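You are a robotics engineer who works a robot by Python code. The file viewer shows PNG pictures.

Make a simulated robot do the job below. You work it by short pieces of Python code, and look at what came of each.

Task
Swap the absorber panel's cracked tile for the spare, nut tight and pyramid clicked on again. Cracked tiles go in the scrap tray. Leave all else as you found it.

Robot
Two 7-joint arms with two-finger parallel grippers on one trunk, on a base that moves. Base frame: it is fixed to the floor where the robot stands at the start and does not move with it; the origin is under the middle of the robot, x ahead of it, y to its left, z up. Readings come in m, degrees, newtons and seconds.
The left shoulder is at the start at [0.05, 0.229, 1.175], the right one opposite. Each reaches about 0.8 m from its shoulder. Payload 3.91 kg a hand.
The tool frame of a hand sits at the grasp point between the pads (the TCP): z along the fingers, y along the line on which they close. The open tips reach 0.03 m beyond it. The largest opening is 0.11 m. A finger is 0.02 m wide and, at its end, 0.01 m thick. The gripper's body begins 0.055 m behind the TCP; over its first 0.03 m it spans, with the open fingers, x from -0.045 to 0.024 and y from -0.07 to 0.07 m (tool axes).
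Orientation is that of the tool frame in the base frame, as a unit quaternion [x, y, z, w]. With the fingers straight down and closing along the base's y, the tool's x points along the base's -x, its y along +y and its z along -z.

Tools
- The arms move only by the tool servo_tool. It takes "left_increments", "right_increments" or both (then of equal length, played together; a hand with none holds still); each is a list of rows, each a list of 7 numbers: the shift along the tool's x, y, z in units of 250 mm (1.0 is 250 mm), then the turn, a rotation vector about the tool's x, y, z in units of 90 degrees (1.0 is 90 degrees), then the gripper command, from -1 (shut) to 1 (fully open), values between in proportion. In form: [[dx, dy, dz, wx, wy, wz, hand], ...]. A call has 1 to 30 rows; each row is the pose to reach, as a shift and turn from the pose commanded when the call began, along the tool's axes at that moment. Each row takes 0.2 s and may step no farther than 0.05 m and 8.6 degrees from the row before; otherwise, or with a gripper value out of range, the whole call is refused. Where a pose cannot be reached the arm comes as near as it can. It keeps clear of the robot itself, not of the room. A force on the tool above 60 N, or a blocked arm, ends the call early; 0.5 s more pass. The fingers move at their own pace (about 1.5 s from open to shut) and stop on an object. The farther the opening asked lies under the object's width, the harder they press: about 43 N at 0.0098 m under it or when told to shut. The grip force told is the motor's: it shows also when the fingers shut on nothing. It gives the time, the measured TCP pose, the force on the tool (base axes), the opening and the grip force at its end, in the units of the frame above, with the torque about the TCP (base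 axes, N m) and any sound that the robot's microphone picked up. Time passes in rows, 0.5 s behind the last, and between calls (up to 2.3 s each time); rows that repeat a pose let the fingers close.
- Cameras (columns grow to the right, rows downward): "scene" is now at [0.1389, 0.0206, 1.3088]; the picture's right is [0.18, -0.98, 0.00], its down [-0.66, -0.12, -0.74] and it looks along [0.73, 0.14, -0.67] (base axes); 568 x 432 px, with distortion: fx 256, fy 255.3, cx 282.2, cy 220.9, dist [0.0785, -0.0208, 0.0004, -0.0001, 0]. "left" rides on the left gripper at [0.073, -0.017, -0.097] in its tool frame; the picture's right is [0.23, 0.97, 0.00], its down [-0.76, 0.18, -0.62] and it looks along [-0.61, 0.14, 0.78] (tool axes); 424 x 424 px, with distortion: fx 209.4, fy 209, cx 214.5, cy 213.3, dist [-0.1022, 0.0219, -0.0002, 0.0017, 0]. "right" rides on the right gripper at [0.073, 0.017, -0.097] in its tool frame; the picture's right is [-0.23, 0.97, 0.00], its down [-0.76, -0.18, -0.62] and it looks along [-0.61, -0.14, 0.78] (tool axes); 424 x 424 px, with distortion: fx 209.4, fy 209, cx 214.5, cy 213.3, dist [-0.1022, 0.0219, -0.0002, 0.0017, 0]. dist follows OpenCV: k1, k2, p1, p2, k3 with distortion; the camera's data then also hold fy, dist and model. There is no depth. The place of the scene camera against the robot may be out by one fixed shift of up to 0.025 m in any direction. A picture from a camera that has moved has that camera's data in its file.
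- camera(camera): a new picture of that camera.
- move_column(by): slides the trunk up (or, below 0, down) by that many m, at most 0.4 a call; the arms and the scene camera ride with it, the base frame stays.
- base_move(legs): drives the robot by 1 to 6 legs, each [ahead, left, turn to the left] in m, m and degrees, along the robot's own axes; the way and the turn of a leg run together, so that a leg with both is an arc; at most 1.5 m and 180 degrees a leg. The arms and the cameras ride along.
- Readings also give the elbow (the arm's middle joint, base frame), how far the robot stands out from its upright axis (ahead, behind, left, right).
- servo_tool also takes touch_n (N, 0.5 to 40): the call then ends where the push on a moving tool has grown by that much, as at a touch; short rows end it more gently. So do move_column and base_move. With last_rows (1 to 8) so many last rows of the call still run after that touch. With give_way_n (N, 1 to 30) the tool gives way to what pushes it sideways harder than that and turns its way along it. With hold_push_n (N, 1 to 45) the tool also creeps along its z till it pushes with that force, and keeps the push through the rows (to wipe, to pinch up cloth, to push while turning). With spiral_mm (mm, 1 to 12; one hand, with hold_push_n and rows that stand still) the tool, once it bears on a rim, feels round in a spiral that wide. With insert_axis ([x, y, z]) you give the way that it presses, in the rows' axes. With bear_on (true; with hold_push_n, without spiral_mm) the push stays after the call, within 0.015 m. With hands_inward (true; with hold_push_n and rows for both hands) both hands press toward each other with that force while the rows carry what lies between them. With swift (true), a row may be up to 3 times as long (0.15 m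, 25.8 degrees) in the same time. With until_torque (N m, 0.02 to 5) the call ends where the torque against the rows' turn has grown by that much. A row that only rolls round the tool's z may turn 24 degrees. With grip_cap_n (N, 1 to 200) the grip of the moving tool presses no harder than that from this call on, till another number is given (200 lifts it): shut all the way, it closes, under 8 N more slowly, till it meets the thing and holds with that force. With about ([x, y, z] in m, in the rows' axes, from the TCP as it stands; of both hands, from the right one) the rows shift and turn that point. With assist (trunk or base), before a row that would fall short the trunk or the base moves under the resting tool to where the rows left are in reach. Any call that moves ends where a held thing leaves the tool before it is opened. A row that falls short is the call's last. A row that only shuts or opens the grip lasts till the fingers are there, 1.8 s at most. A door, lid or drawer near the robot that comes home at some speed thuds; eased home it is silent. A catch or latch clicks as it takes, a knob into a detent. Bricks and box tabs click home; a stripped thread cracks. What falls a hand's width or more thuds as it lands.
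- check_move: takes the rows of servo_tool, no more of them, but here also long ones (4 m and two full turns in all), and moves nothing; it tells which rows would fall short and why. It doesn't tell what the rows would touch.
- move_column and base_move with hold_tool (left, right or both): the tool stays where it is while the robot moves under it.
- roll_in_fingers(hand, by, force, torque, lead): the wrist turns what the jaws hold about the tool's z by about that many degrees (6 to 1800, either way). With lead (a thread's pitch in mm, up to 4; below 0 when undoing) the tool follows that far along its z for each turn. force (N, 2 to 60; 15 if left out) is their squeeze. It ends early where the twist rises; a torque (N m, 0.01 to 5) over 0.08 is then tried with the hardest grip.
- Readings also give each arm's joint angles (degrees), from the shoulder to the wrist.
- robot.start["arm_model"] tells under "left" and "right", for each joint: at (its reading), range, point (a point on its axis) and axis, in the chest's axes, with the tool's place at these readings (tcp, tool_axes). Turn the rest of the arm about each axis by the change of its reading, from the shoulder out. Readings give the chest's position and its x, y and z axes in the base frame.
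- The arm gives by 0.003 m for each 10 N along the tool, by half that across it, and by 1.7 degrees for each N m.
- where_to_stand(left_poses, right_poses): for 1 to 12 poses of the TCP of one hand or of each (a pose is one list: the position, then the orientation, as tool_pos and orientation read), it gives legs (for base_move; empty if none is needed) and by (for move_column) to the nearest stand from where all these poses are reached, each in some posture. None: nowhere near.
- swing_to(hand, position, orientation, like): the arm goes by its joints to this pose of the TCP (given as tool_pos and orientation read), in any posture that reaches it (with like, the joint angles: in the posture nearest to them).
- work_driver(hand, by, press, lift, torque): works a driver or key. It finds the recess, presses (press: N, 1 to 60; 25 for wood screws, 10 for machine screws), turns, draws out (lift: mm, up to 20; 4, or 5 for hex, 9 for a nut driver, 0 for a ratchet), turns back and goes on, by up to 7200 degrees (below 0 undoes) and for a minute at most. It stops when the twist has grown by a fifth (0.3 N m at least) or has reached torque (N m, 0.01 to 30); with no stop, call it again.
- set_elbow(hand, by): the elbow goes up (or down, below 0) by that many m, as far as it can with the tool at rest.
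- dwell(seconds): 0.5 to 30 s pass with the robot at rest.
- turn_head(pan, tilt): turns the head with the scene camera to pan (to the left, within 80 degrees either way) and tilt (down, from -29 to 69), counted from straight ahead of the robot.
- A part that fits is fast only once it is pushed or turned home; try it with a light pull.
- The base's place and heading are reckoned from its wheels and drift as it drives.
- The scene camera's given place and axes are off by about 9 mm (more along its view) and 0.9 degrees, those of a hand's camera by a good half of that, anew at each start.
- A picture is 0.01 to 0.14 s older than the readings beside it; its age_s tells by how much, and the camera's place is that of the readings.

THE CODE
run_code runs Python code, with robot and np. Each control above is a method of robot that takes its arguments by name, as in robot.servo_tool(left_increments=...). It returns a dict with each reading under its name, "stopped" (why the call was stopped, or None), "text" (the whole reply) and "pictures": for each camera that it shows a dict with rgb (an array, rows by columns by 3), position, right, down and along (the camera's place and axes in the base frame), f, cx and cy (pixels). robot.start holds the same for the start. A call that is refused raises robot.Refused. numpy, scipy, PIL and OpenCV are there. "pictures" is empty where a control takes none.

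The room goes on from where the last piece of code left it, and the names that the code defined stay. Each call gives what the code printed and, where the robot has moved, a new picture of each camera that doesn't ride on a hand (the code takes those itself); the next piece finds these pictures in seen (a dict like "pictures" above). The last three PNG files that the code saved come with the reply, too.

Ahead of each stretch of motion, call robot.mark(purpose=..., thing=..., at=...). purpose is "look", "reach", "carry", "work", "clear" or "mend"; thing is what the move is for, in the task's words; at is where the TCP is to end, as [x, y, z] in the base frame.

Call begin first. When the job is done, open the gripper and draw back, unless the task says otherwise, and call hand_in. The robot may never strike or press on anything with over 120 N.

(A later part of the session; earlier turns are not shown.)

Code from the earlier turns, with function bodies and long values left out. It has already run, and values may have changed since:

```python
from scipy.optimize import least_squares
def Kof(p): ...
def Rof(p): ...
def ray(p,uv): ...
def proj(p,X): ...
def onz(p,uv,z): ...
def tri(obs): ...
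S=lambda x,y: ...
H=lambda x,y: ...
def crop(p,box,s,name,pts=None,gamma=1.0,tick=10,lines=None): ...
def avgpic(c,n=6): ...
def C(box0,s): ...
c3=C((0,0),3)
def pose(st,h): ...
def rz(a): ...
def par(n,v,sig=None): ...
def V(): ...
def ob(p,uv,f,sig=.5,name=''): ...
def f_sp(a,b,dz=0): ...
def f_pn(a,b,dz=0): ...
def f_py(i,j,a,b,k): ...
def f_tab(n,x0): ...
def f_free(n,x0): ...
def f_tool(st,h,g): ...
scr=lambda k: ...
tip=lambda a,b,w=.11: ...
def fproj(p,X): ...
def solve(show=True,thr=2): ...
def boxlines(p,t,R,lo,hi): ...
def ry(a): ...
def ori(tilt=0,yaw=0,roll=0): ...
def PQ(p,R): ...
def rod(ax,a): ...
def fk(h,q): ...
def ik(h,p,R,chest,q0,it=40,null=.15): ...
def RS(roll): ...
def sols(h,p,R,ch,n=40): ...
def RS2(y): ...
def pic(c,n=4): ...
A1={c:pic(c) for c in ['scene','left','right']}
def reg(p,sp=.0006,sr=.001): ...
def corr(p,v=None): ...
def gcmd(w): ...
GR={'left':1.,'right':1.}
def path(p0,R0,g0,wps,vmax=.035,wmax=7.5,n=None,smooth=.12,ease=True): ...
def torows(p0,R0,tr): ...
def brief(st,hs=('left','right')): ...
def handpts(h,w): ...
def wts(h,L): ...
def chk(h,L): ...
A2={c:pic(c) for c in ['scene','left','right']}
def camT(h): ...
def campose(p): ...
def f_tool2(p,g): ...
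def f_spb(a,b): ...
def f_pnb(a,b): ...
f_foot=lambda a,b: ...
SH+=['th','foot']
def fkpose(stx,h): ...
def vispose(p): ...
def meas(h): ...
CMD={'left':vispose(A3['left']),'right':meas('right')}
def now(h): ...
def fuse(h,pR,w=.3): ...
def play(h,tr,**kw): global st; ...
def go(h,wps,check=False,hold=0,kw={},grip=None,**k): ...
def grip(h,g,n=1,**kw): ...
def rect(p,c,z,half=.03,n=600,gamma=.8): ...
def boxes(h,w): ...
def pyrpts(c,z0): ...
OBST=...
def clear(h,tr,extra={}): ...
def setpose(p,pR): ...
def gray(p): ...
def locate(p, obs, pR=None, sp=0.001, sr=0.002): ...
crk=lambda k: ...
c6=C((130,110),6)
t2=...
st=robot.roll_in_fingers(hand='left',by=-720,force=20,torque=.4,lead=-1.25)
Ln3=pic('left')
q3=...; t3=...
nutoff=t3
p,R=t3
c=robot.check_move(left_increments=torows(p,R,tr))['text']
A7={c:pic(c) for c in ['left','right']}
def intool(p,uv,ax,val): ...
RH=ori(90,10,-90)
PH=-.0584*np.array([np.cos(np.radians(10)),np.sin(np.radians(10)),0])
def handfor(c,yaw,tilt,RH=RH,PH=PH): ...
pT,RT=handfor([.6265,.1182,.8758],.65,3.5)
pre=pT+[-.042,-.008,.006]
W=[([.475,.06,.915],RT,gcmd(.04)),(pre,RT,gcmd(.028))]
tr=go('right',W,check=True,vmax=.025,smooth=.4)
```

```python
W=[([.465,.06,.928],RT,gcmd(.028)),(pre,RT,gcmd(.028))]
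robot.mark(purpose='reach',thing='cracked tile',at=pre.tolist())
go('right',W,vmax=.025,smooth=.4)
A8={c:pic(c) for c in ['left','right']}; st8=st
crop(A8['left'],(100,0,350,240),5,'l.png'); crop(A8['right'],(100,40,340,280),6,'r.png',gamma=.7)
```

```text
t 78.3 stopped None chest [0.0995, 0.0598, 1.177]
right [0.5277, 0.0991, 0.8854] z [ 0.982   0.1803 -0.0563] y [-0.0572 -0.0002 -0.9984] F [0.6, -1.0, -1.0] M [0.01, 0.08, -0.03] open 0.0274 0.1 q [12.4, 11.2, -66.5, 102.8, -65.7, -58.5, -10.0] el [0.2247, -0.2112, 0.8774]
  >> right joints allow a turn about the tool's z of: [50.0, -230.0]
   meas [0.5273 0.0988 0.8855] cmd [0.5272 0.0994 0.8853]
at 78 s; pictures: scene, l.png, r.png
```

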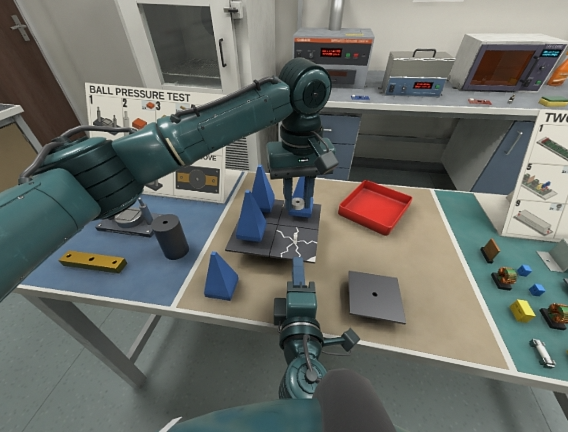

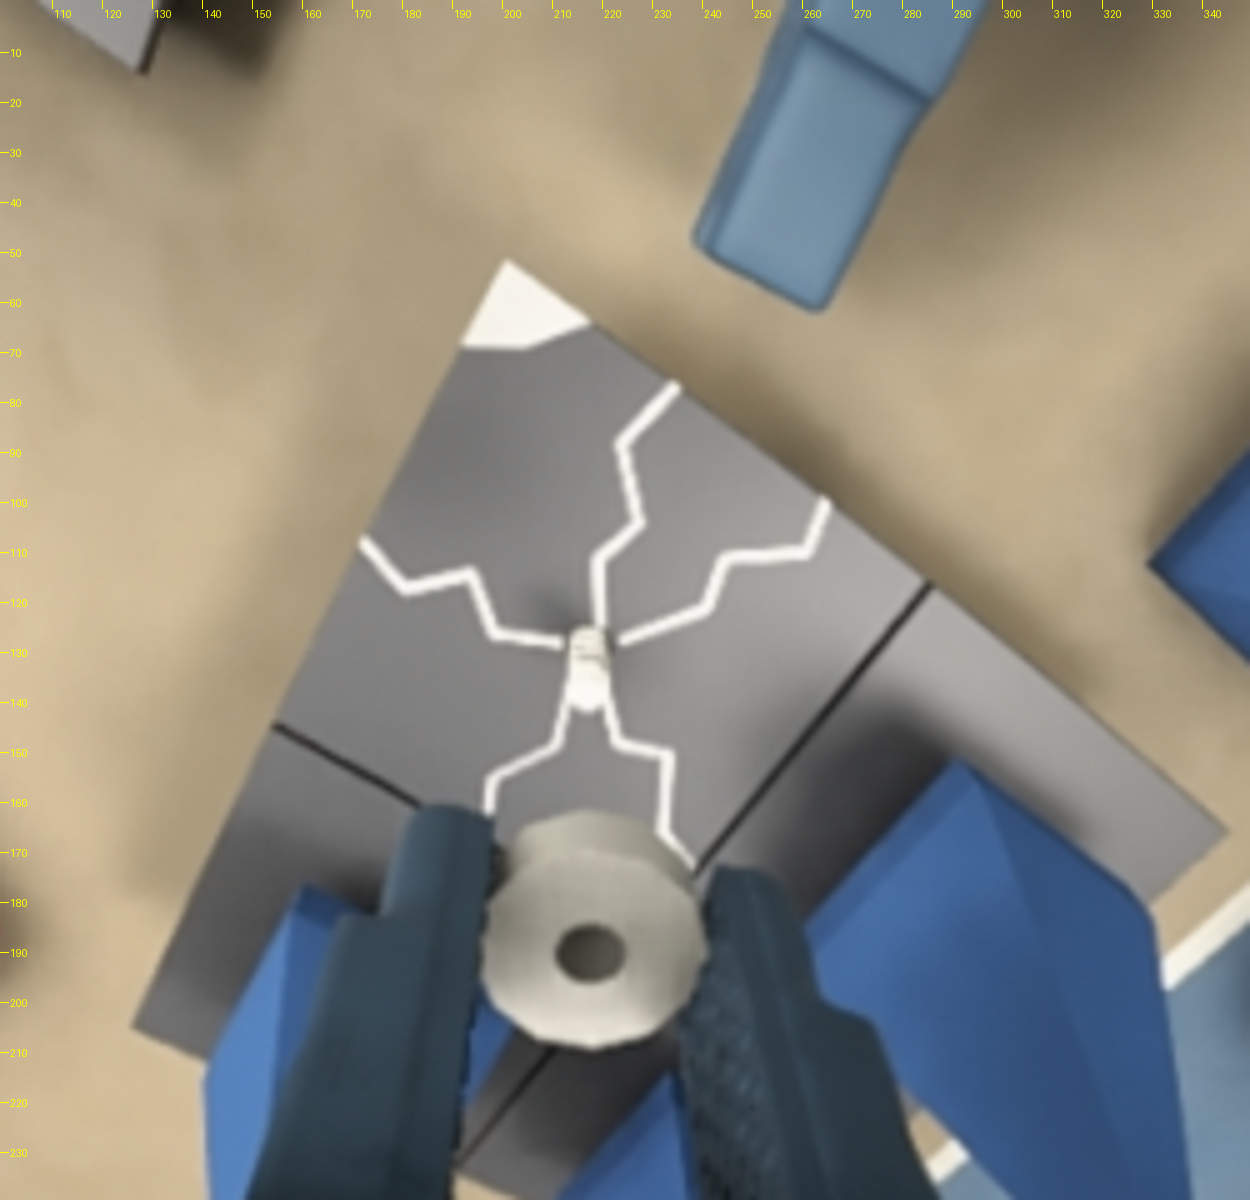

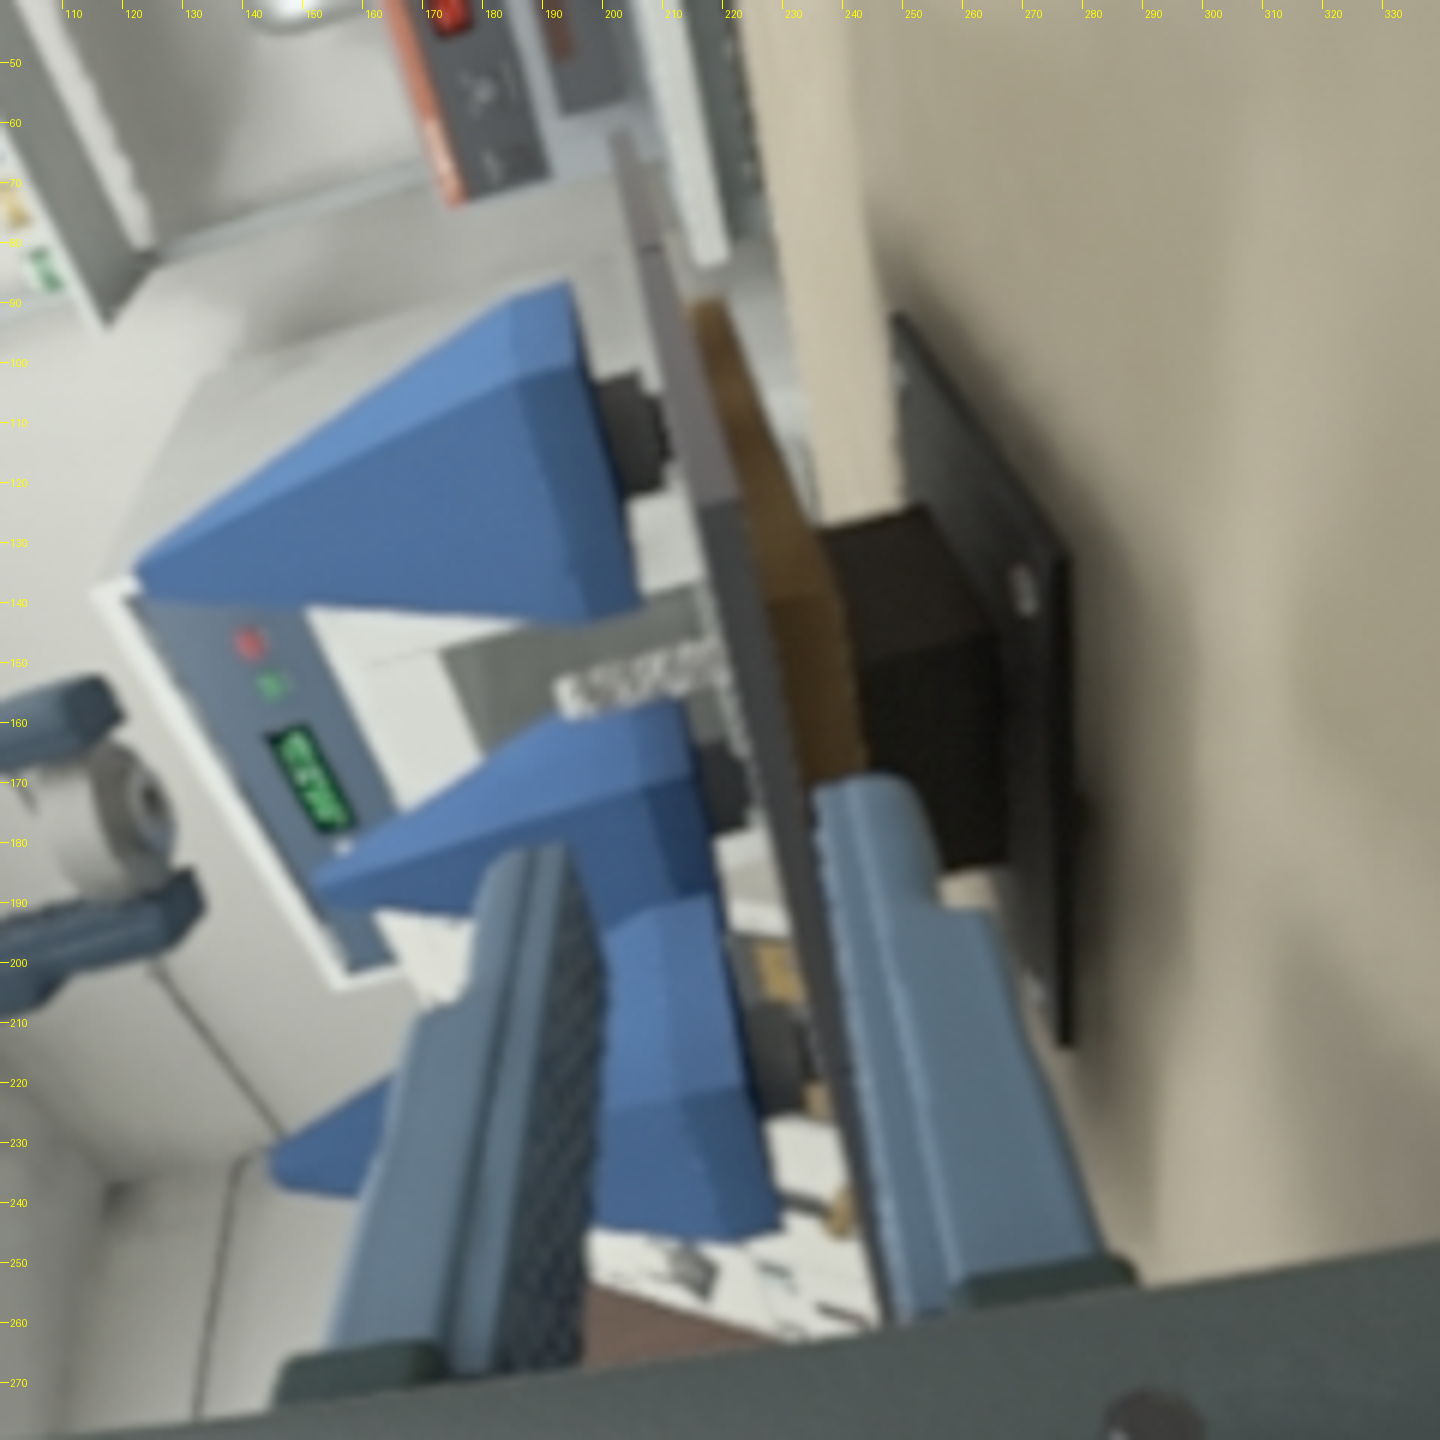

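```python
def best(h,p): 
    m=meas(h); return setpose(p,((now(h)[0]+m[0])/2,m[1]))
r_=reg(best('right',A8['right']),.0006,.001); l=reg(best('left',A8['left']),.0006,.001); cr=C((100,40),6); cl=C((100,20),6)
par('board',[.07,.012])
f_bd=lambda a,b:(lambda v: v['panel'][:3]+rz(v['panel'][3])@np.array([a*v['board'][0],b*v['board'][0],-v['th'][0]-v['board'][1]]))
for p,uv,f,n in [(r_,cr(697,503),f_pn(-1,-1),'pNR'),(r_,cr(741,497),f_pnb(-1,-1),'pNRb'),(r_,cr(607,135),f_pn(1,-1),'pFR'),(r_,cr(636,251),f_pn(0,-1),'pMR'),(r_,cr(571,280),f_py(1,-1,1,-1,1),'B'),(r_,cr(587,363),f_py(1,-1,-1,-1,1),'B'),(r_,cr(643,606),f_py(1,-1,-1,1,1),'B'),(r_,cr(786,1231),f_py(-1,1,-1,1,1),'B'),(r_,cr(713,894),f_py(-1,1,1,-1,1),'B'),
 (r_,cr(1073,553),f_foot(-1,-1),'foot'),(r_,cr(1076,1049),f_foot(-1,1),'foot'),(r_,cr(906,311),f_foot(1,-1),'foot'),(r_,cr(721,298),f_bd(1,-1),'bd'),(r_,cr(841,593),f_bd(-1,-1),'bd'),(r_,cr(558,699),f_free('peg',0),'peg'),
 (l,cl(607,191),f_pn(-1,-1),'pNR'),(l,cl(1117,581),f_pn(-1,0),'pNM'),(l,cl(1475,877),f_pn(-1,1),'pNL'),(l,cl(328,749),f_pn(0,-1),'pMR'),(l,cl(156,1113),f_pn(1,-1),'pFR'),(l,cl(1148,788),f_py(-1,1,-1,-1,1),'B'),(l,cl(366,939),f_py(1,-1,-1,-1,1),'B'),(l,cl(704,713),f_free('peg',0),'peg')]: ob(p,uv,f,.5,n)
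for k,a in enumerate([(746,413),(767,509),(718,551),(870,552),(968,542),(566,569),(490,588)]): ob(l,cl(*a),(lambda n:lambda v:np.r_[v[n],v['panel'][2]])('cr%d'%k),.5,'cr')
c_=C((235,120),10); ob(A2['right'],c_(186,260),f_bd(1,-1),.6,'bd'); ob(A2['right'],c_(378,682),f_bd(-1,-1),.6,'bd')
solve(show=SH+['board','peg','nuttop',l['n'],r_['n']],thr=2.5); v=V(); stud=f_py(-1,-1,0,0,1)(v); print(stud,vispose(l)[0],vispose(r_))
t,R=vispose(r_); lc=corr(l)
crop(l,(200,0,320,100),8,'l.png',lines=boxlines(lc,t,R,[-.01,-.0237,.008],[.01,-.0137,.03]))
```

```text
scene [ 0.0038  0.0143 -0.0109  0.0007  0.0012 -0.0039] +- [0.0009 0.001  0.001  0.002  0.002  0.0013]
left [-0.0025 -0.0002  0.0112 -0.0062  0.0046  0.0005] +- [0.0003 0.0004 0.0006 0.0013 0.0014 0.001 ]
right [-0.0029 -0.0023 -0.004  -0.0052  0.0042 -0.0012] +- [0.0004 0.0005 0.0007 0.0014 0.0013 0.0012]
zt [0.82] +- [0.0005]
T [0.0994] +- [0.0002]
spare [ 0.5397 -0.056   0.8502  0.6083] +- [0.0005 0.0005 0.0005 0.1257]
panel [0.6769 0.17   0.8753 0.6496] +- [0.0005 0.0004 0.0004 0.0814]
gap [0.0025] +- [0.0002]
tip [0.0093 0.029 ] +- [0.0004 0.0007]
pyr [0.0277 0.0154 0.0285 0.1304] +- [0.0001 0.0001 0.0002 0.0004]
drift [ 0.0001 -0.0001  0.0132] +- [0.0007 0.0009 0.0741]
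th [0.0055] +- [0.0001]
foot [0.0594] +- [0.0002]
nuttop [0.6264 0.1183 0.8889] +- [0.0008 0.0005 0.0009]
peg [0.6262 0.118  0.9046] +- [0.0006 0.0005 0.0006]
n16 [-0.     -0.0001 -0.0004  0.0001  0.0004 -0.0001] +- [0.0004 0.0004 0.0005 0.0009 0.001  0.0009]
n17 [ 0.     -0.0003  0.0001  0.0001  0.0003 -0.0004] +- [0.0003 0.0004 0.0004 0.0009 0.0009 0.0009]
board [0.0687 0.0121] +- [0.0005 0.0005]
  res 108 right b [-2.1 -0.4]
  res 146 right pNR [-1.6  1.4]
  res 235 right B [-1.4 -0.4]
cost 117.25160223368081 262
[0.6265 0.1184 0.8907] [0.6269 0.1182 1.0113] (array([0.5271, 0.0987, 0.8853]), array([[ 0.1796, -0.0578,  0.982 ],
       [-0.9837, -0.0012,  0.1798],
       [-0.0092, -0.9983, -0.057 ]]))
at 78 s; pictures: l.png
```

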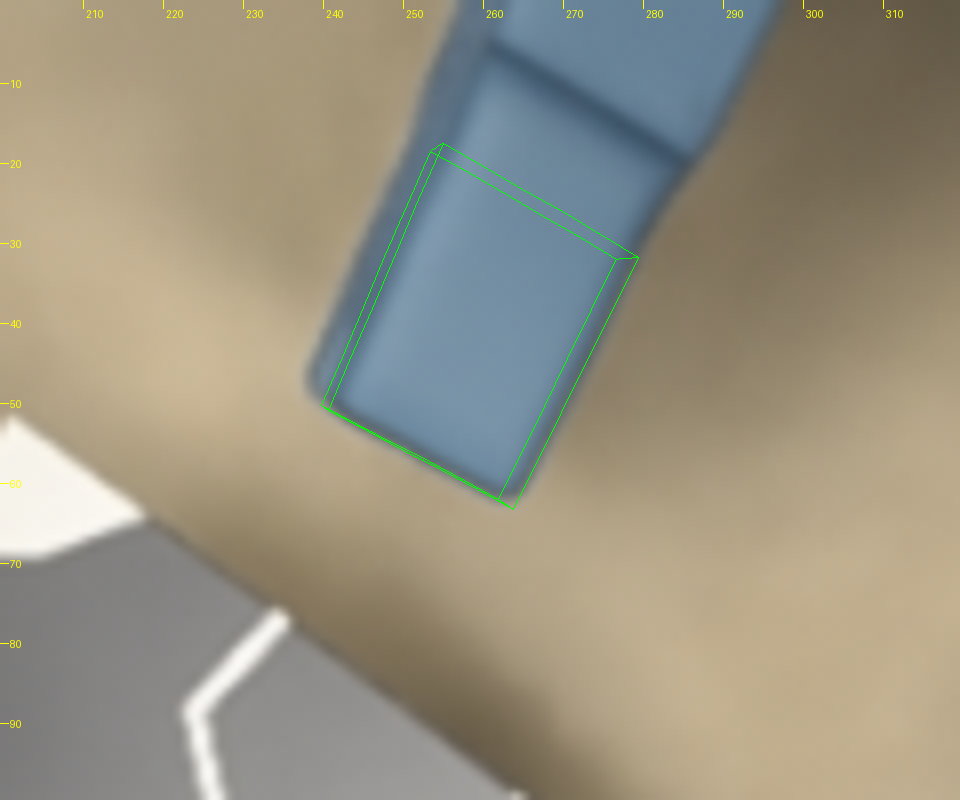

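```python
CMD['right']=vispose(r_); CMD['left']=vispose(l); LC=corr(l)
pT,RT=handfor([.6265,.1184,.8759],.65,3.5)
robot.mark(purpose='reach',thing='cracked tile',at=pT.tolist())
go('right',[(pT+[-.028,-.005,.0005],RT),(pT,RT)],n=8,smooth=.25,kw=dict(touch_n=6))
if st['stopped'] is None: grip('right',-1,2)
A9={c:pic(c) for c in ['left','right']}; st9=st
crop(A9['left'],(100,0,350,240),5,'l.png'); crop(A9['right'],(100,0,340,280),5,'r.png',gamma=.7)
```

```text
t 80.7 stopped None chest [0.0995, 0.0598, 1.177]
right [0.5701, 0.1082, 0.8792] z [ 0.9796  0.1891 -0.0673] y [-0.068  -0.0025 -0.9977] F [0.5, -1.2, -0.1] M [-0.02, -0.04, -0.03] open 0.0274 0.1 q [17.0, 8.3, -64.0, 95.4, -62.5, -54.4, -8.7] el [0.2504, -0.1957, 0.8819]
  >> right joints allow a turn about the tool's z of: [70.0, -230.0]
   meas [0.5696 0.1081 0.8788] cmd [0.5693 0.1077 0.8792]
t 81.7 stopped None chest [0.0995, 0.0598, 1.177]
right [0.5702, 0.1082, 0.8796] z [ 0.9805  0.1873 -0.0591] y [-0.0603  0.0003 -0.9982] F [-0.1, 0.3, 0.2] M [0.05, -0.15, -0.09] open 0.0058 43.2 q [17.0, 8.3, -64.1, 95.2, -63.0, -54.4, -8.3] el [0.2504, -0.1957, 0.8819]
  >> left_mean force: [-0.11, 0.02, -0.35]
  >> right_mean force: [-0.09, 0.07, 0.0]
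  >> right joints allow a turn about the tool's z of: [70.0, -230.0]
   meas [0.57   0.108  0.8794] cmd [0.5695 0.1078 0.8793]
at 82 s; pictures: scene, l.png, r.png
```

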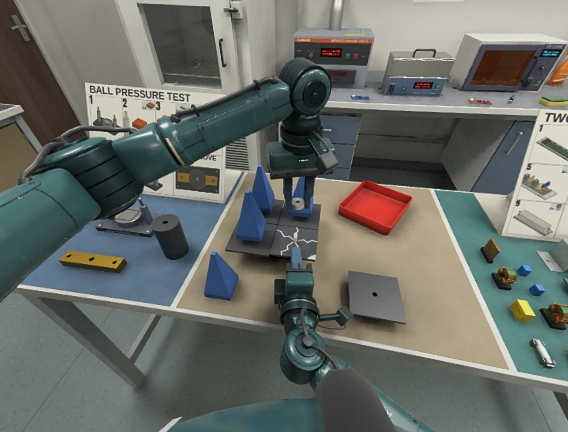

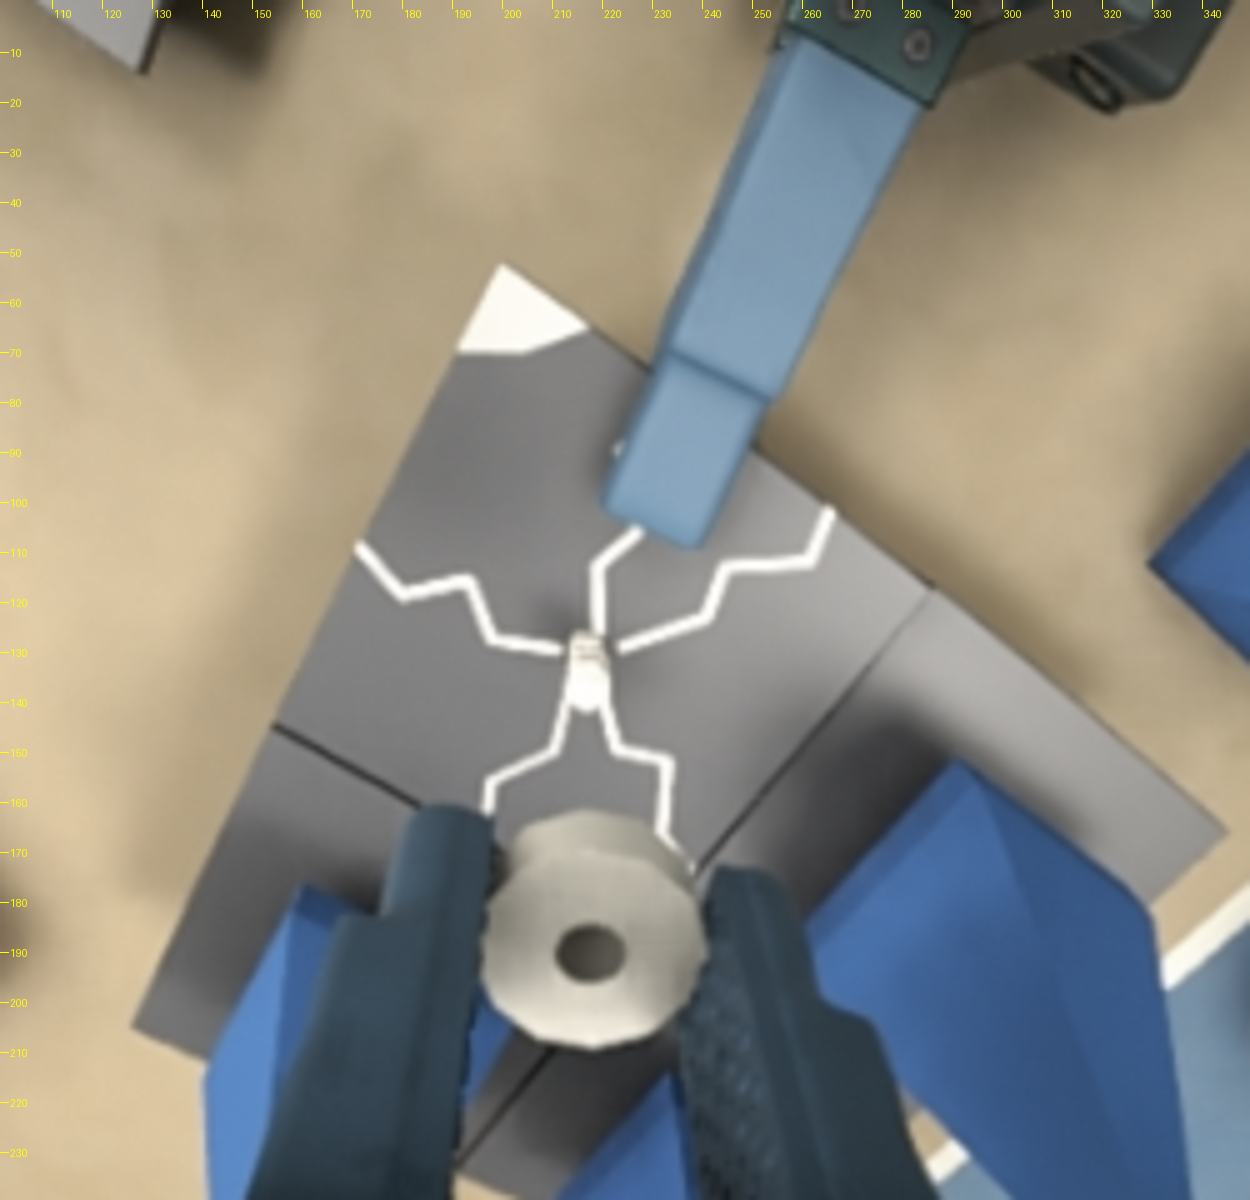

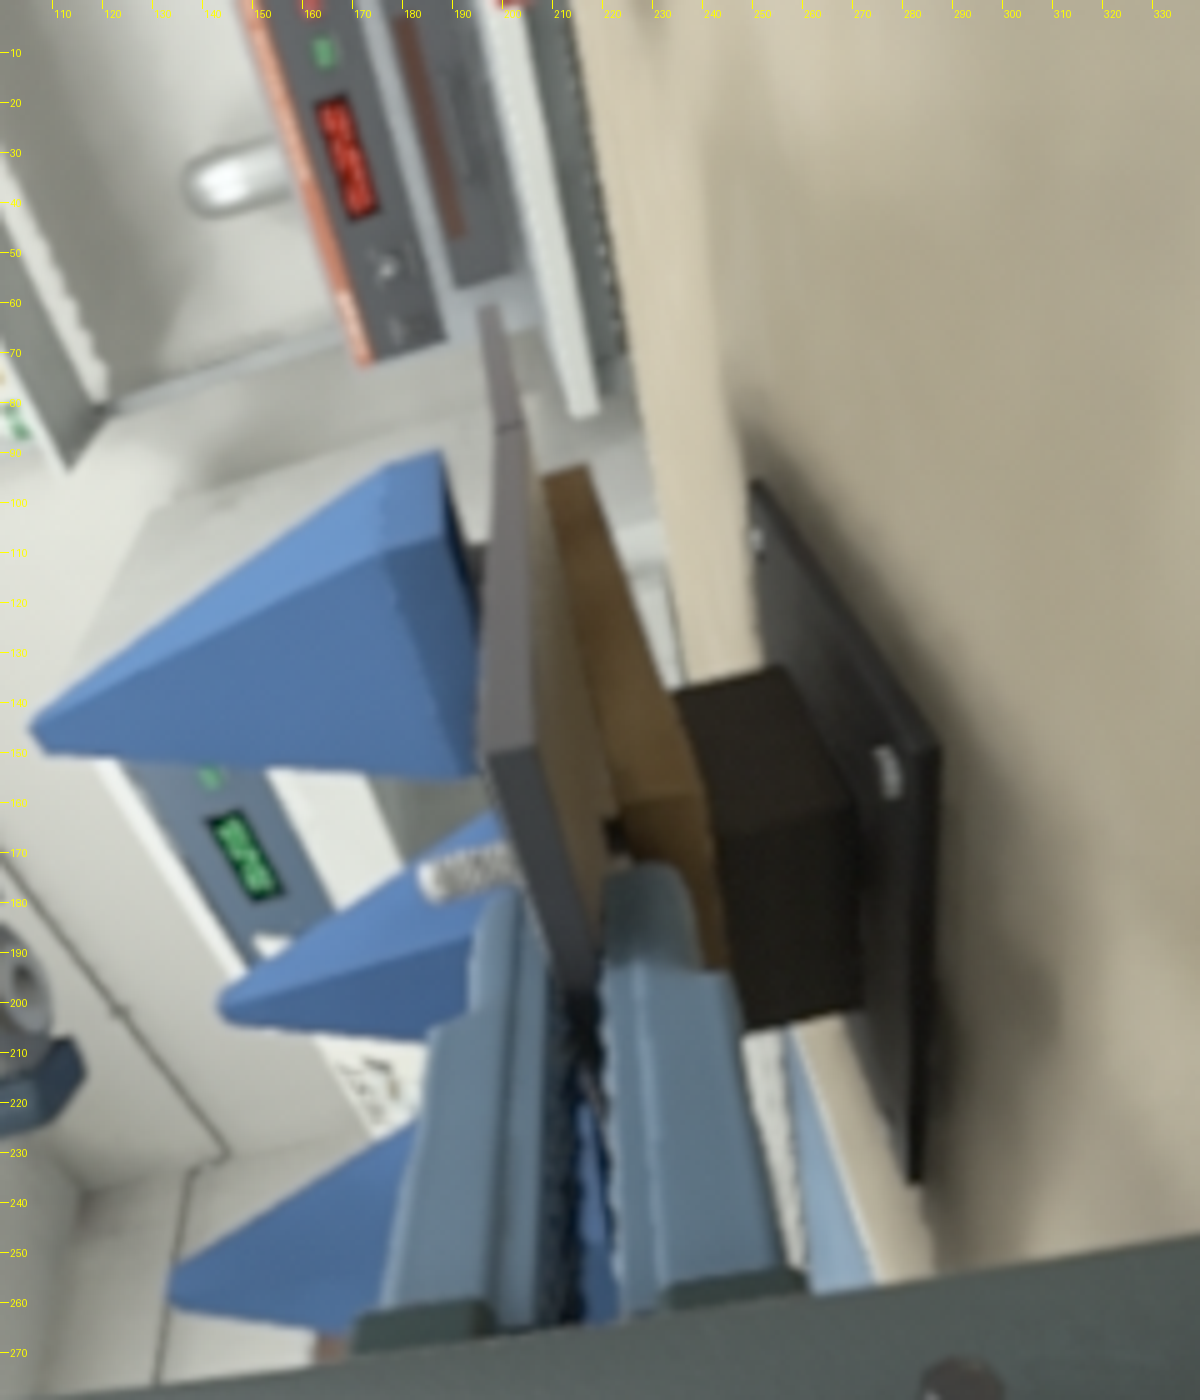

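```python
tile_grip=now('right'); p,R=tile_grip
robot.mark(purpose='carry',thing='cracked tile',at=(p+[0,0,.043]).tolist())
play('right',[(p+[0,0,d],R,-1) for d in [.002,.006,.011,.016,.021,.026,.031,.036,.04,.043]],touch_n=10)
A10={c:pic(c) for c in ['left','right','scene']}; st10=st
crop(A10['left'],(100,0,350,240),5,'l.png'); crop(A10['right'],(100,0,340,280),5,'r.png',gamma=.7); crop(A10['scene'],(325,165,425,250),12,'s.png')
```

```text
t 84.0 stopped None chest [0.0997, 0.0599, 1.1762]
right [0.5698, 0.1084, 0.9218] z [ 0.9805  0.1873 -0.0591] y [-0.0603  0.0003 -0.9982] F [0.6, 0.5, -3.5] M [-0.05, 0.15, -0.01] open 0.0058 42.9 q [19.0, 8.2, -63.4, 102.1, -56.4, -57.7, -16.8] el [0.2571, -0.1957, 0.8857]
  >> right joints allow a turn about the tool's z of: [50.0, -230.0]
   meas [0.5697 0.109  0.9222] cmd [0.5695 0.1078 0.9223]
at 84 s; pictures: scene, l.png, r.png, s.png
```

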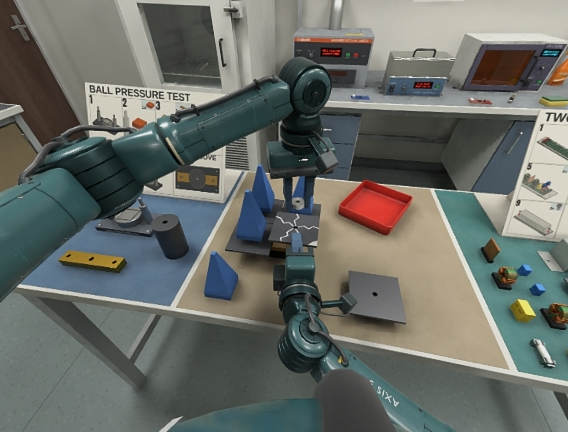

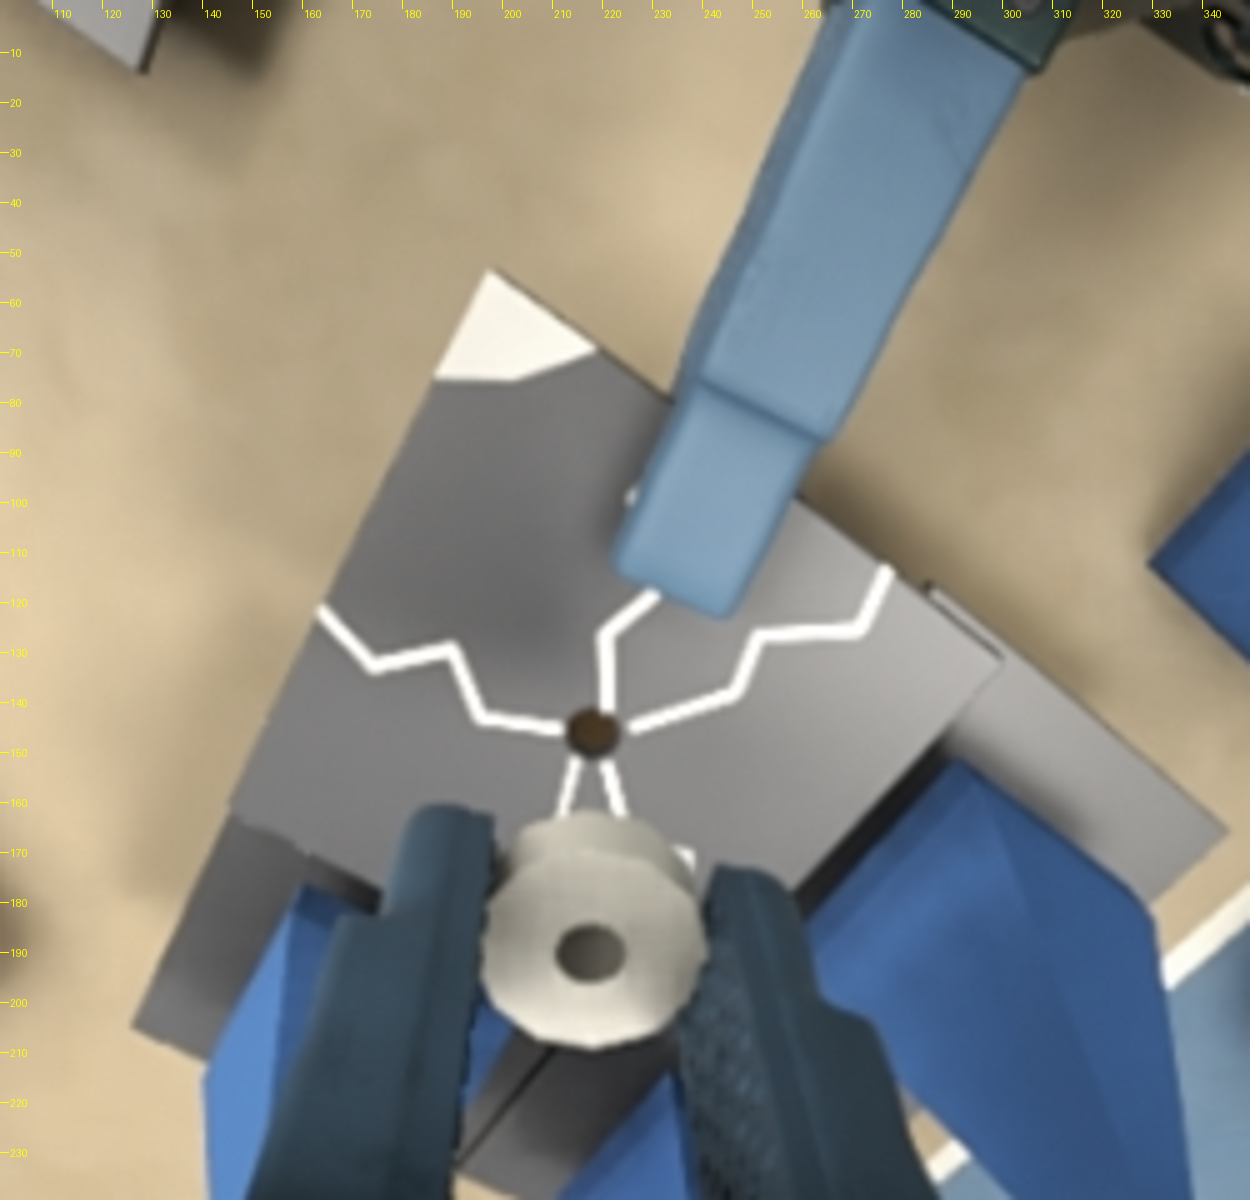

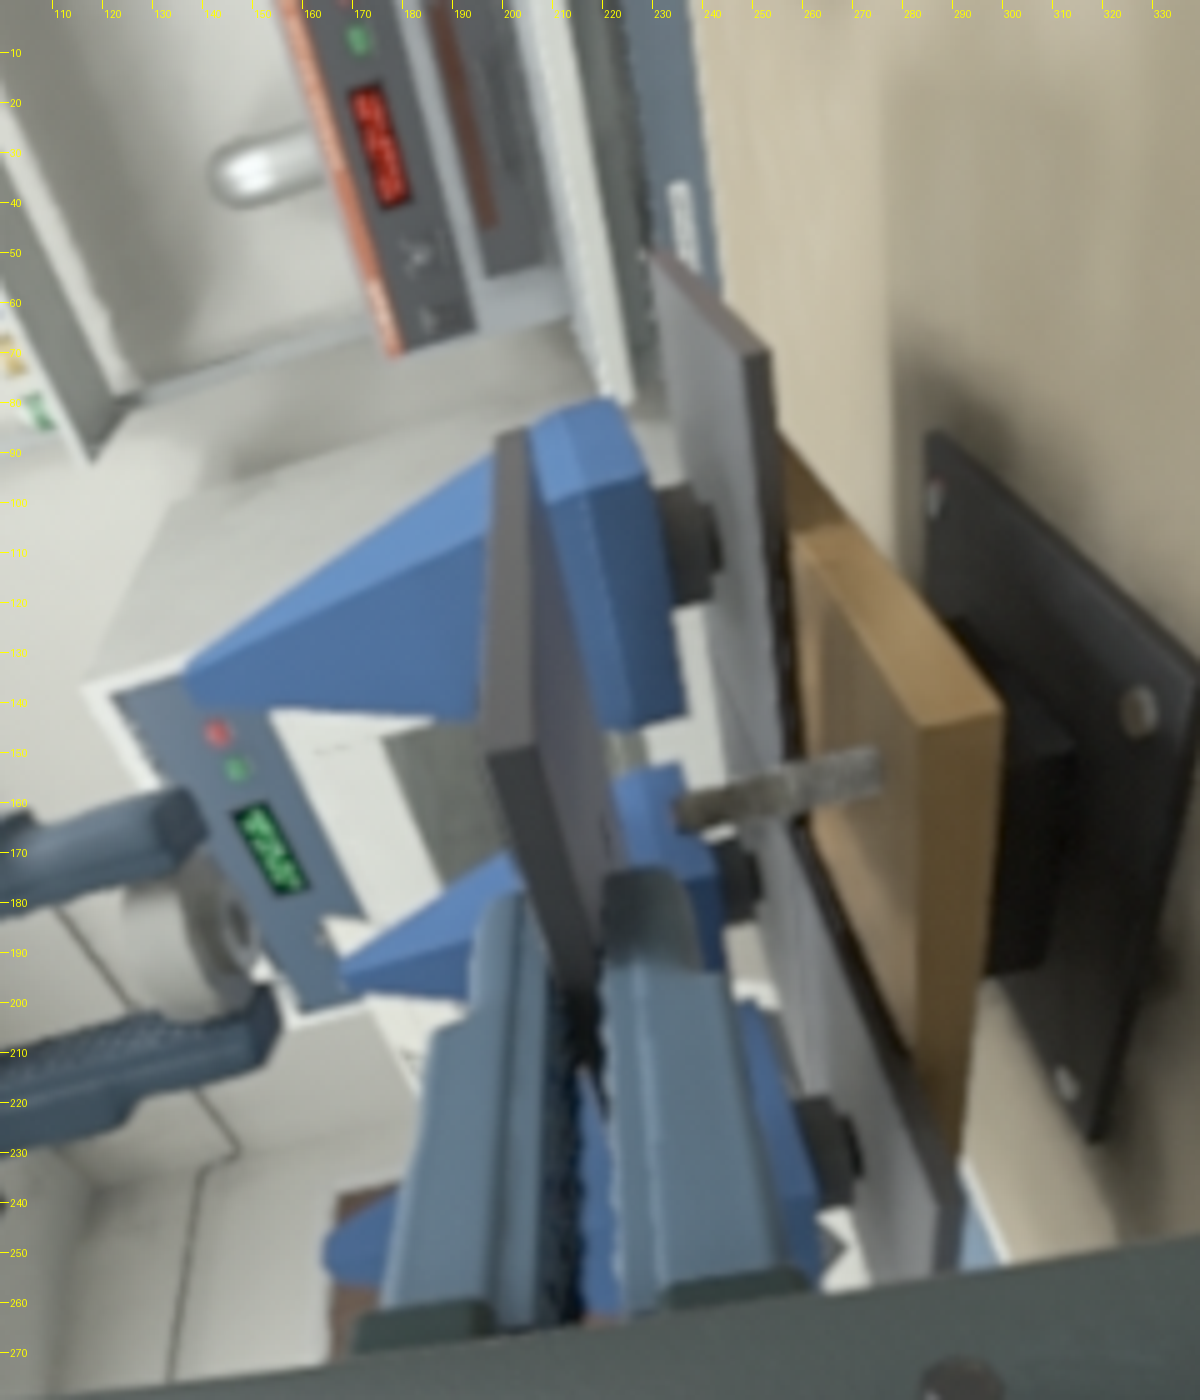

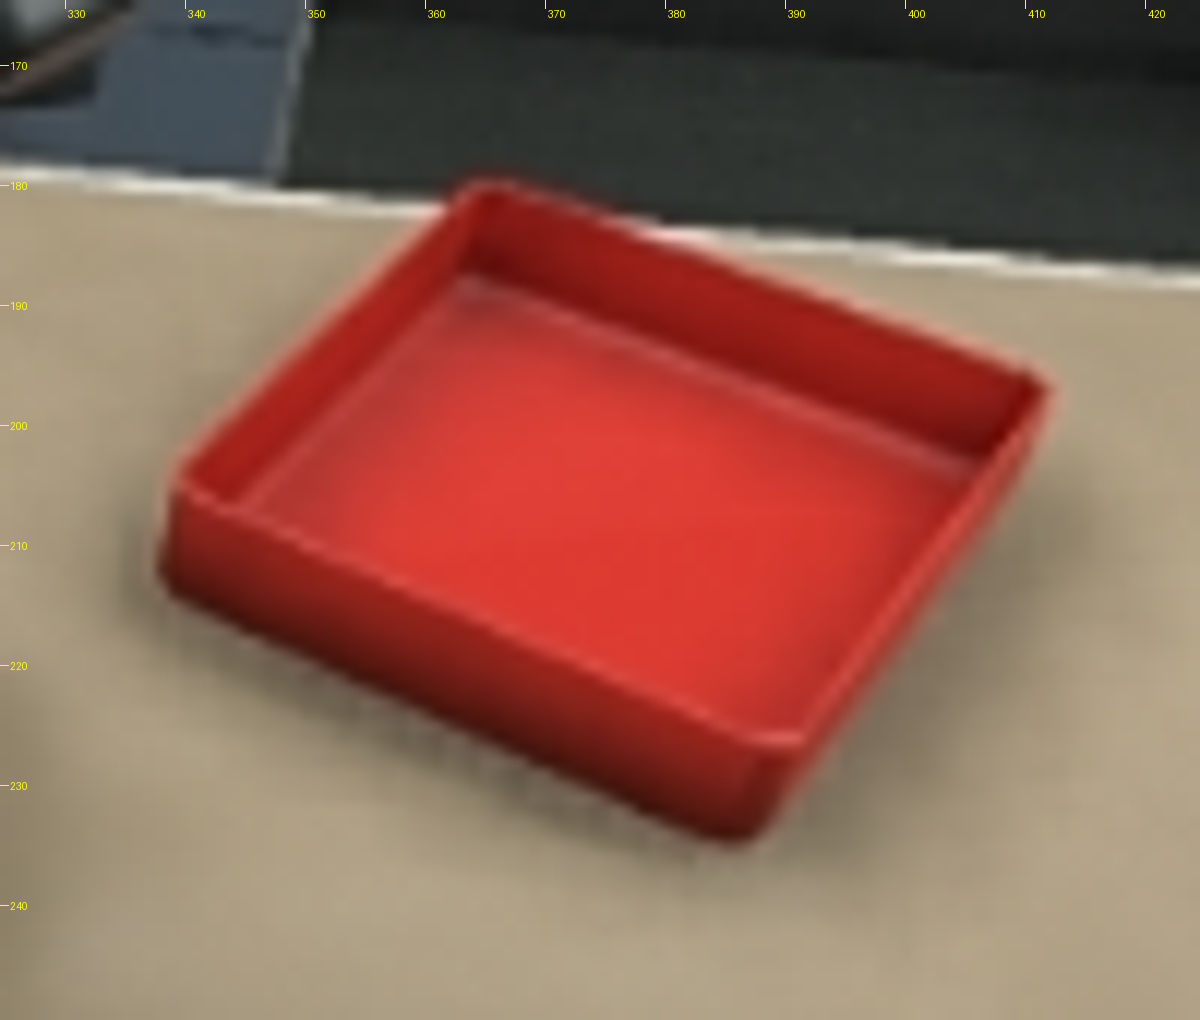

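```python
tile_up=now('right'); tile_up_meas=meas('right')
sc=corr(A10['scene']); c_=C((325,165),12); r1=corr(A1['right']); c1=C((100,40),5); r2=corr(A2['right']); c2=C((170,20),6)
def trayc(x,a,b,top=1): return np.r_[x[:2],.82+x[5]*top]+rz(x[2])@np.array([a*x[3]/2,b*x[4]/2,0])
TO=[(sc,c_(790,750),-1,-1,1),(sc,c_(166,485),-1,1,1),(sc,c_(485,170),1,1,1),(sc,c_(1062,385),1,-1,1),(sc,c_(748,862),-1,-1,0),(sc,c_(152,590),-1,1,0),(r1,c1(414,905),-1,-1,1),(r1,c1(704,963),-1,1,1),(r1,c1(369,1114),1,-1,1),(r2,c2(455,447),-1,1,1),(r2,c2(549,420),-1,1,0)]
o=least_squares(lambda x:np.concatenate([fproj(p,trayc(x,a,b,t))-uv for p,uv,a,b,t in TO]),[.856,-.085,-28,.17,.15,.028]); TR=o.x; print(TR,np.abs(o.fun).max())
th=30; Rt=rz(TR[2])@ry(th); far=np.r_[TR[:2],.824]+rz(TR[2])@np.array([TR[3]/2-.022,0,0])
cT=far+Rt@np.array([-.05,0,.003]); pTR,RTR=handfor(cT,TR[2],th); print(pTR)
rim=np.vstack([np.linspace(trayc(TR,*a),trayc(TR,*b),80) for a,b in [((-1,-1),(-1,1)),((-1,1),(1,1)),((1,1),(1,-1)),((1,-1),(-1,-1))]]); OBST['rim']=rim
OBST['stud']=np.array([[.6265,.1184,z] for z in np.linspace(.87,.905,8)])
def tilepts(p,R):
    Rt=R@RH.T; c=p-Rt@PH; return c,Rt
def tileclear(tr):
    res={}
    for i,(p,R,g) in enumerate(tr):
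        c,Rt=tilepts(p,R)
        for on,Q in OBST.items():
            d=np.linalg.norm(np.maximum(0,np.abs((Q-c)@Rt)-[.05,.05,.003]),axis=1).min()
            if on not in res or d<res[on][0]: res[on]=(round(float(d),4),i)
    print('tile',res)
p,R=now('right')
W=[([.575,.02,.93],R),([.69,-.05,.945],rz(-12)@ry(15)@RH),(pTR+[-.01,.005,.05],RTR),(pTR+[0,0,.006],RTR)]
tr=go('right',W,check=True,vmax=.03,smooth=.2); clear('right',tr); tileclear(tr)
u=rz(TR[2])[:,0]; g=gcmd(.06)
out=[(pTR,RTR,g),(pTR-u*.01+[0,0,.001],RTR,g),(pTR-u*.022+[0,0,.004],RTR,g),(pTR-u*.035+[0,0,.02],RTR,g)]
for x in out: clear('right',[x]); print((x[0]+handpts('right',.06)@RTR.T)[:,2].min())
```

```text
[  0.8526  -0.0839 -27.9925   0.1671   0.1474   0.0326] 0.8716592139041808
[ 0.8213 -0.0787  0.8804]
16 every row is in reach
{'NL': (0.0786, 0, 'f+'), 'FR': (0.0834, 15, 'wrist'), 'FL': (0.13, 0, 'f+'), 'park': (0.1135, 0, 'con'), 'rim': (0.0204, 15, 'body'), 'stud': (0.0301, 0, 'f+')}
tile {'NL': (0.0343, 0), 'FR': (0.0166, 3), 'FL': (0.0419, 0), 'park': (0.1039, 0), 'rim': (0.0229, 14), 'stud': (0.0115, 0)}
{'NL': (0.168, 0, 'wrist'), 'FR': (0.0821, 0, 'wrist'), 'FL': (0.1804, 0, 'wrist'), 'park': (0.2409, 0, 'wrist'), 'rim': (0.0057, 0, 'f+'), 'stud': (0.1023, 0, 'wrist')}
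0.8300730892644145
{'NL': (0.1637, 0, 'wrist'), 'FR': (0.0793, 0, 'wrist'), 'FL': (0.1778, 0, 'wrist'), 'park': (0.2339, 0, 'wrist'), 'rim': (0.0016, 0, 'f+'), 'stud': (0.0985, 0, 'wrist')}
0.8310730892644145
{'NL': (0.159, 0, 'wrist'), 'FR': (0.0764, 0, 'wrist'), 'FL': (0.1749, 0, 'wrist'), 'park': (0.2263, 0, 'wrist'), 'rim': (0.0, 0, 'f+'), 'stud': (0.0947, 0, 'wrist')}
0.8340730892644145
{'NL': (0.1581, 0, 'wrist'), 'FR': (0.0754, 0, 'wrist'), 'FL': (0.1736, 0, 'wrist'), 'park': (0.2218, 0, 'wrist'), 'rim': (0.0056, 0, 'f+'), 'stud': (0.097, 0, 'wrist')}
0.8500730892644145
at 84 s; pictures: scene
```

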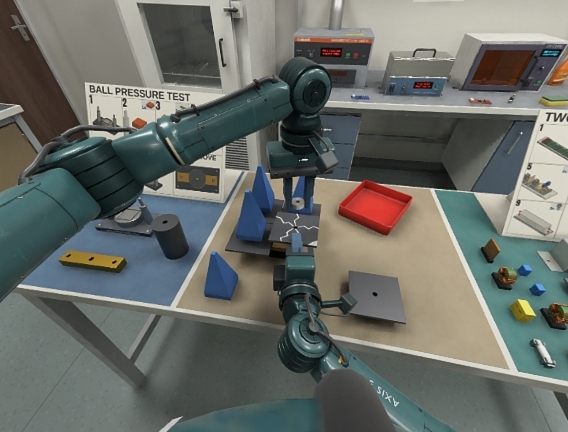

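```python
th=35; Rt=rz(TR[2])@ry(th); far=np.r_[TR[:2],.824]+rz(TR[2])@np.array([TR[3]/2-.021,0,0])
cT=far+Rt@np.array([-.05,0,.003]); pTR,RTR=handfor(cT,TR[2],th); print(pTR)
p,R=now('right')
W=[([.572,.005,.93],R),([.69,-.055,.95],rz(-12)@ry(18)@RH),(pTR+[-.01,.005,.055],RTR),(pTR+[0,0,.007],RTR)]
tr=go('right',W,check=True,vmax=.03,smooth=.18); clear('right',tr); tileclear(tr)
g=gcmd(.06)
for d in [(0,0),(.012,.002),(.024,.007),(.04,.025)]: clear('right',[(pTR-u*d[0]+[0,0,d[1]],RTR,g)])
if robot.check_move(right_increments=torows(p,R,tr))['text'].startswith('every'):
    robot.mark(purpose='carry',thing='cracked tile',at=pTR.tolist())
    play('right',tr)
    p,R=now('right')
    if st['stopped'] is None: play('right',[(p-[0,0,d],R,-1) for d in np.arange(1,7)*.0018],touch_n=2.5)
A11={c:pic(c) for c in ['left','right','scene']}
crop(A11['left'],(100,0,350,240),5,'l.png'); crop(A11['right'],(60,0,400,280),4,'r.png',gamma=.7); crop(A11['scene'],(305,145,425,260),10,'s.png')
```

```text
[ 0.8268 -0.0816  0.8881]
16 every row is in reach
{'NL': (0.0791, 0, 'f+'), 'FR': (0.0927, 15, 'wrist'), 'FL': (0.1306, 0, 'f+'), 'park': (0.114, 0, 'con'), 'rim': (0.028, 15, 'body'), 'stud': (0.0306, 0, 'f+')}
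tile {'NL': (0.0348, 0), 'FR': (0.025, 3), 'FL': (0.0425, 0), 'park': (0.1041, 0), 'rim': (0.021, 14), 'stud': (0.0114, 0)}
{'NL': (0.1809, 0, 'wrist'), 'FR': (0.0909, 0, 'wrist'), 'FL': (0.189, 0, 'wrist'), 'park': (0.26, 0, 'wrist'), 'rim': (0.0183, 0, 'f+'), 'stud': (0.1232, 0, 'wrist')}
{'NL': (0.1759, 0, 'wrist'), 'FR': (0.087, 0, 'wrist'), 'FL': (0.1851, 0, 'wrist'), 'park': (0.2515, 0, 'wrist'), 'rim': (0.0131, 0, 'f+'), 'stud': (0.1179, 0, 'wrist')}
{'NL': (0.1716, 0, 'wrist'), 'FR': (0.0839, 0, 'wrist'), 'FL': (0.182, 0, 'wrist'), 'park': (0.2441, 0, 'wrist'), 'rim': (0.0103, 0, 'f+'), 'stud': (0.1143, 0, 'wrist')}
{'NL': (0.1696, 0, 'wrist'), 'FR': (0.0825, 0, 'wrist'), 'FL': (0.1805, 0, 'wrist'), 'park': (0.2382, 0, 'wrist'), 'rim': (0.0159, 0, 'f+'), 'stud': (0.1163, 0, 'wrist')}
t 87.6 stopped None chest [0.0999, 0.0597, 1.1765]
right [0.827, -0.0807, 0.8939] z [ 0.7953 -0.2221 -0.5641] y [-0.507   0.2665 -0.8197] F [0.0, 0.2, -3.5] M [0.06, 0.1, 0.01] open 0.0058 42.4 q [52.9, 2.7, -41.2, 50.1, -10.5, -55.9, -26.2] el [0.4044, -0.1713, 1.0005]
  >> right joints allow a turn about the tool's z of: [200.0, -190.0]
   meas [ 0.8268 -0.0801  0.894 ] cmd [ 0.8268 -0.0816  0.8951]
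t 89.4 stopped stopped in row 6 (right hand): the force on the tool changed by as much as was asked; the commanded pose now lies on the row's line, as far along as the tool got chest [0.0997, 0.0598, 1.1765]
right [0.8273, -0.0802, 0.8886] z [ 0.7967 -0.2231 -0.5616] y [-0.5041  0.2673 -0.8213] F [-0.9, 0.4, -1.3] M [0.05, 0.05, 0.0] open 0.0058 42.9 q [52.7, 2.5, -41.4, 49.1, -11.1, -54.8, -25.6] el [0.4071, -0.1678, 1.0008]
  >> right joints allow a turn about the tool's z of: [200.0, -190.0]
  >> stopped in row 6 (right hand): the force on the tool changed by as much as was asked; the commanded pose now lies on the row's line, as far along as the tool got
   meas [ 0.8272 -0.0798  0.8884] cmd [ 0.8272 -0.0798  0.8884]
at 89 s; pictures: scene, l.png, r.png, s.png
```

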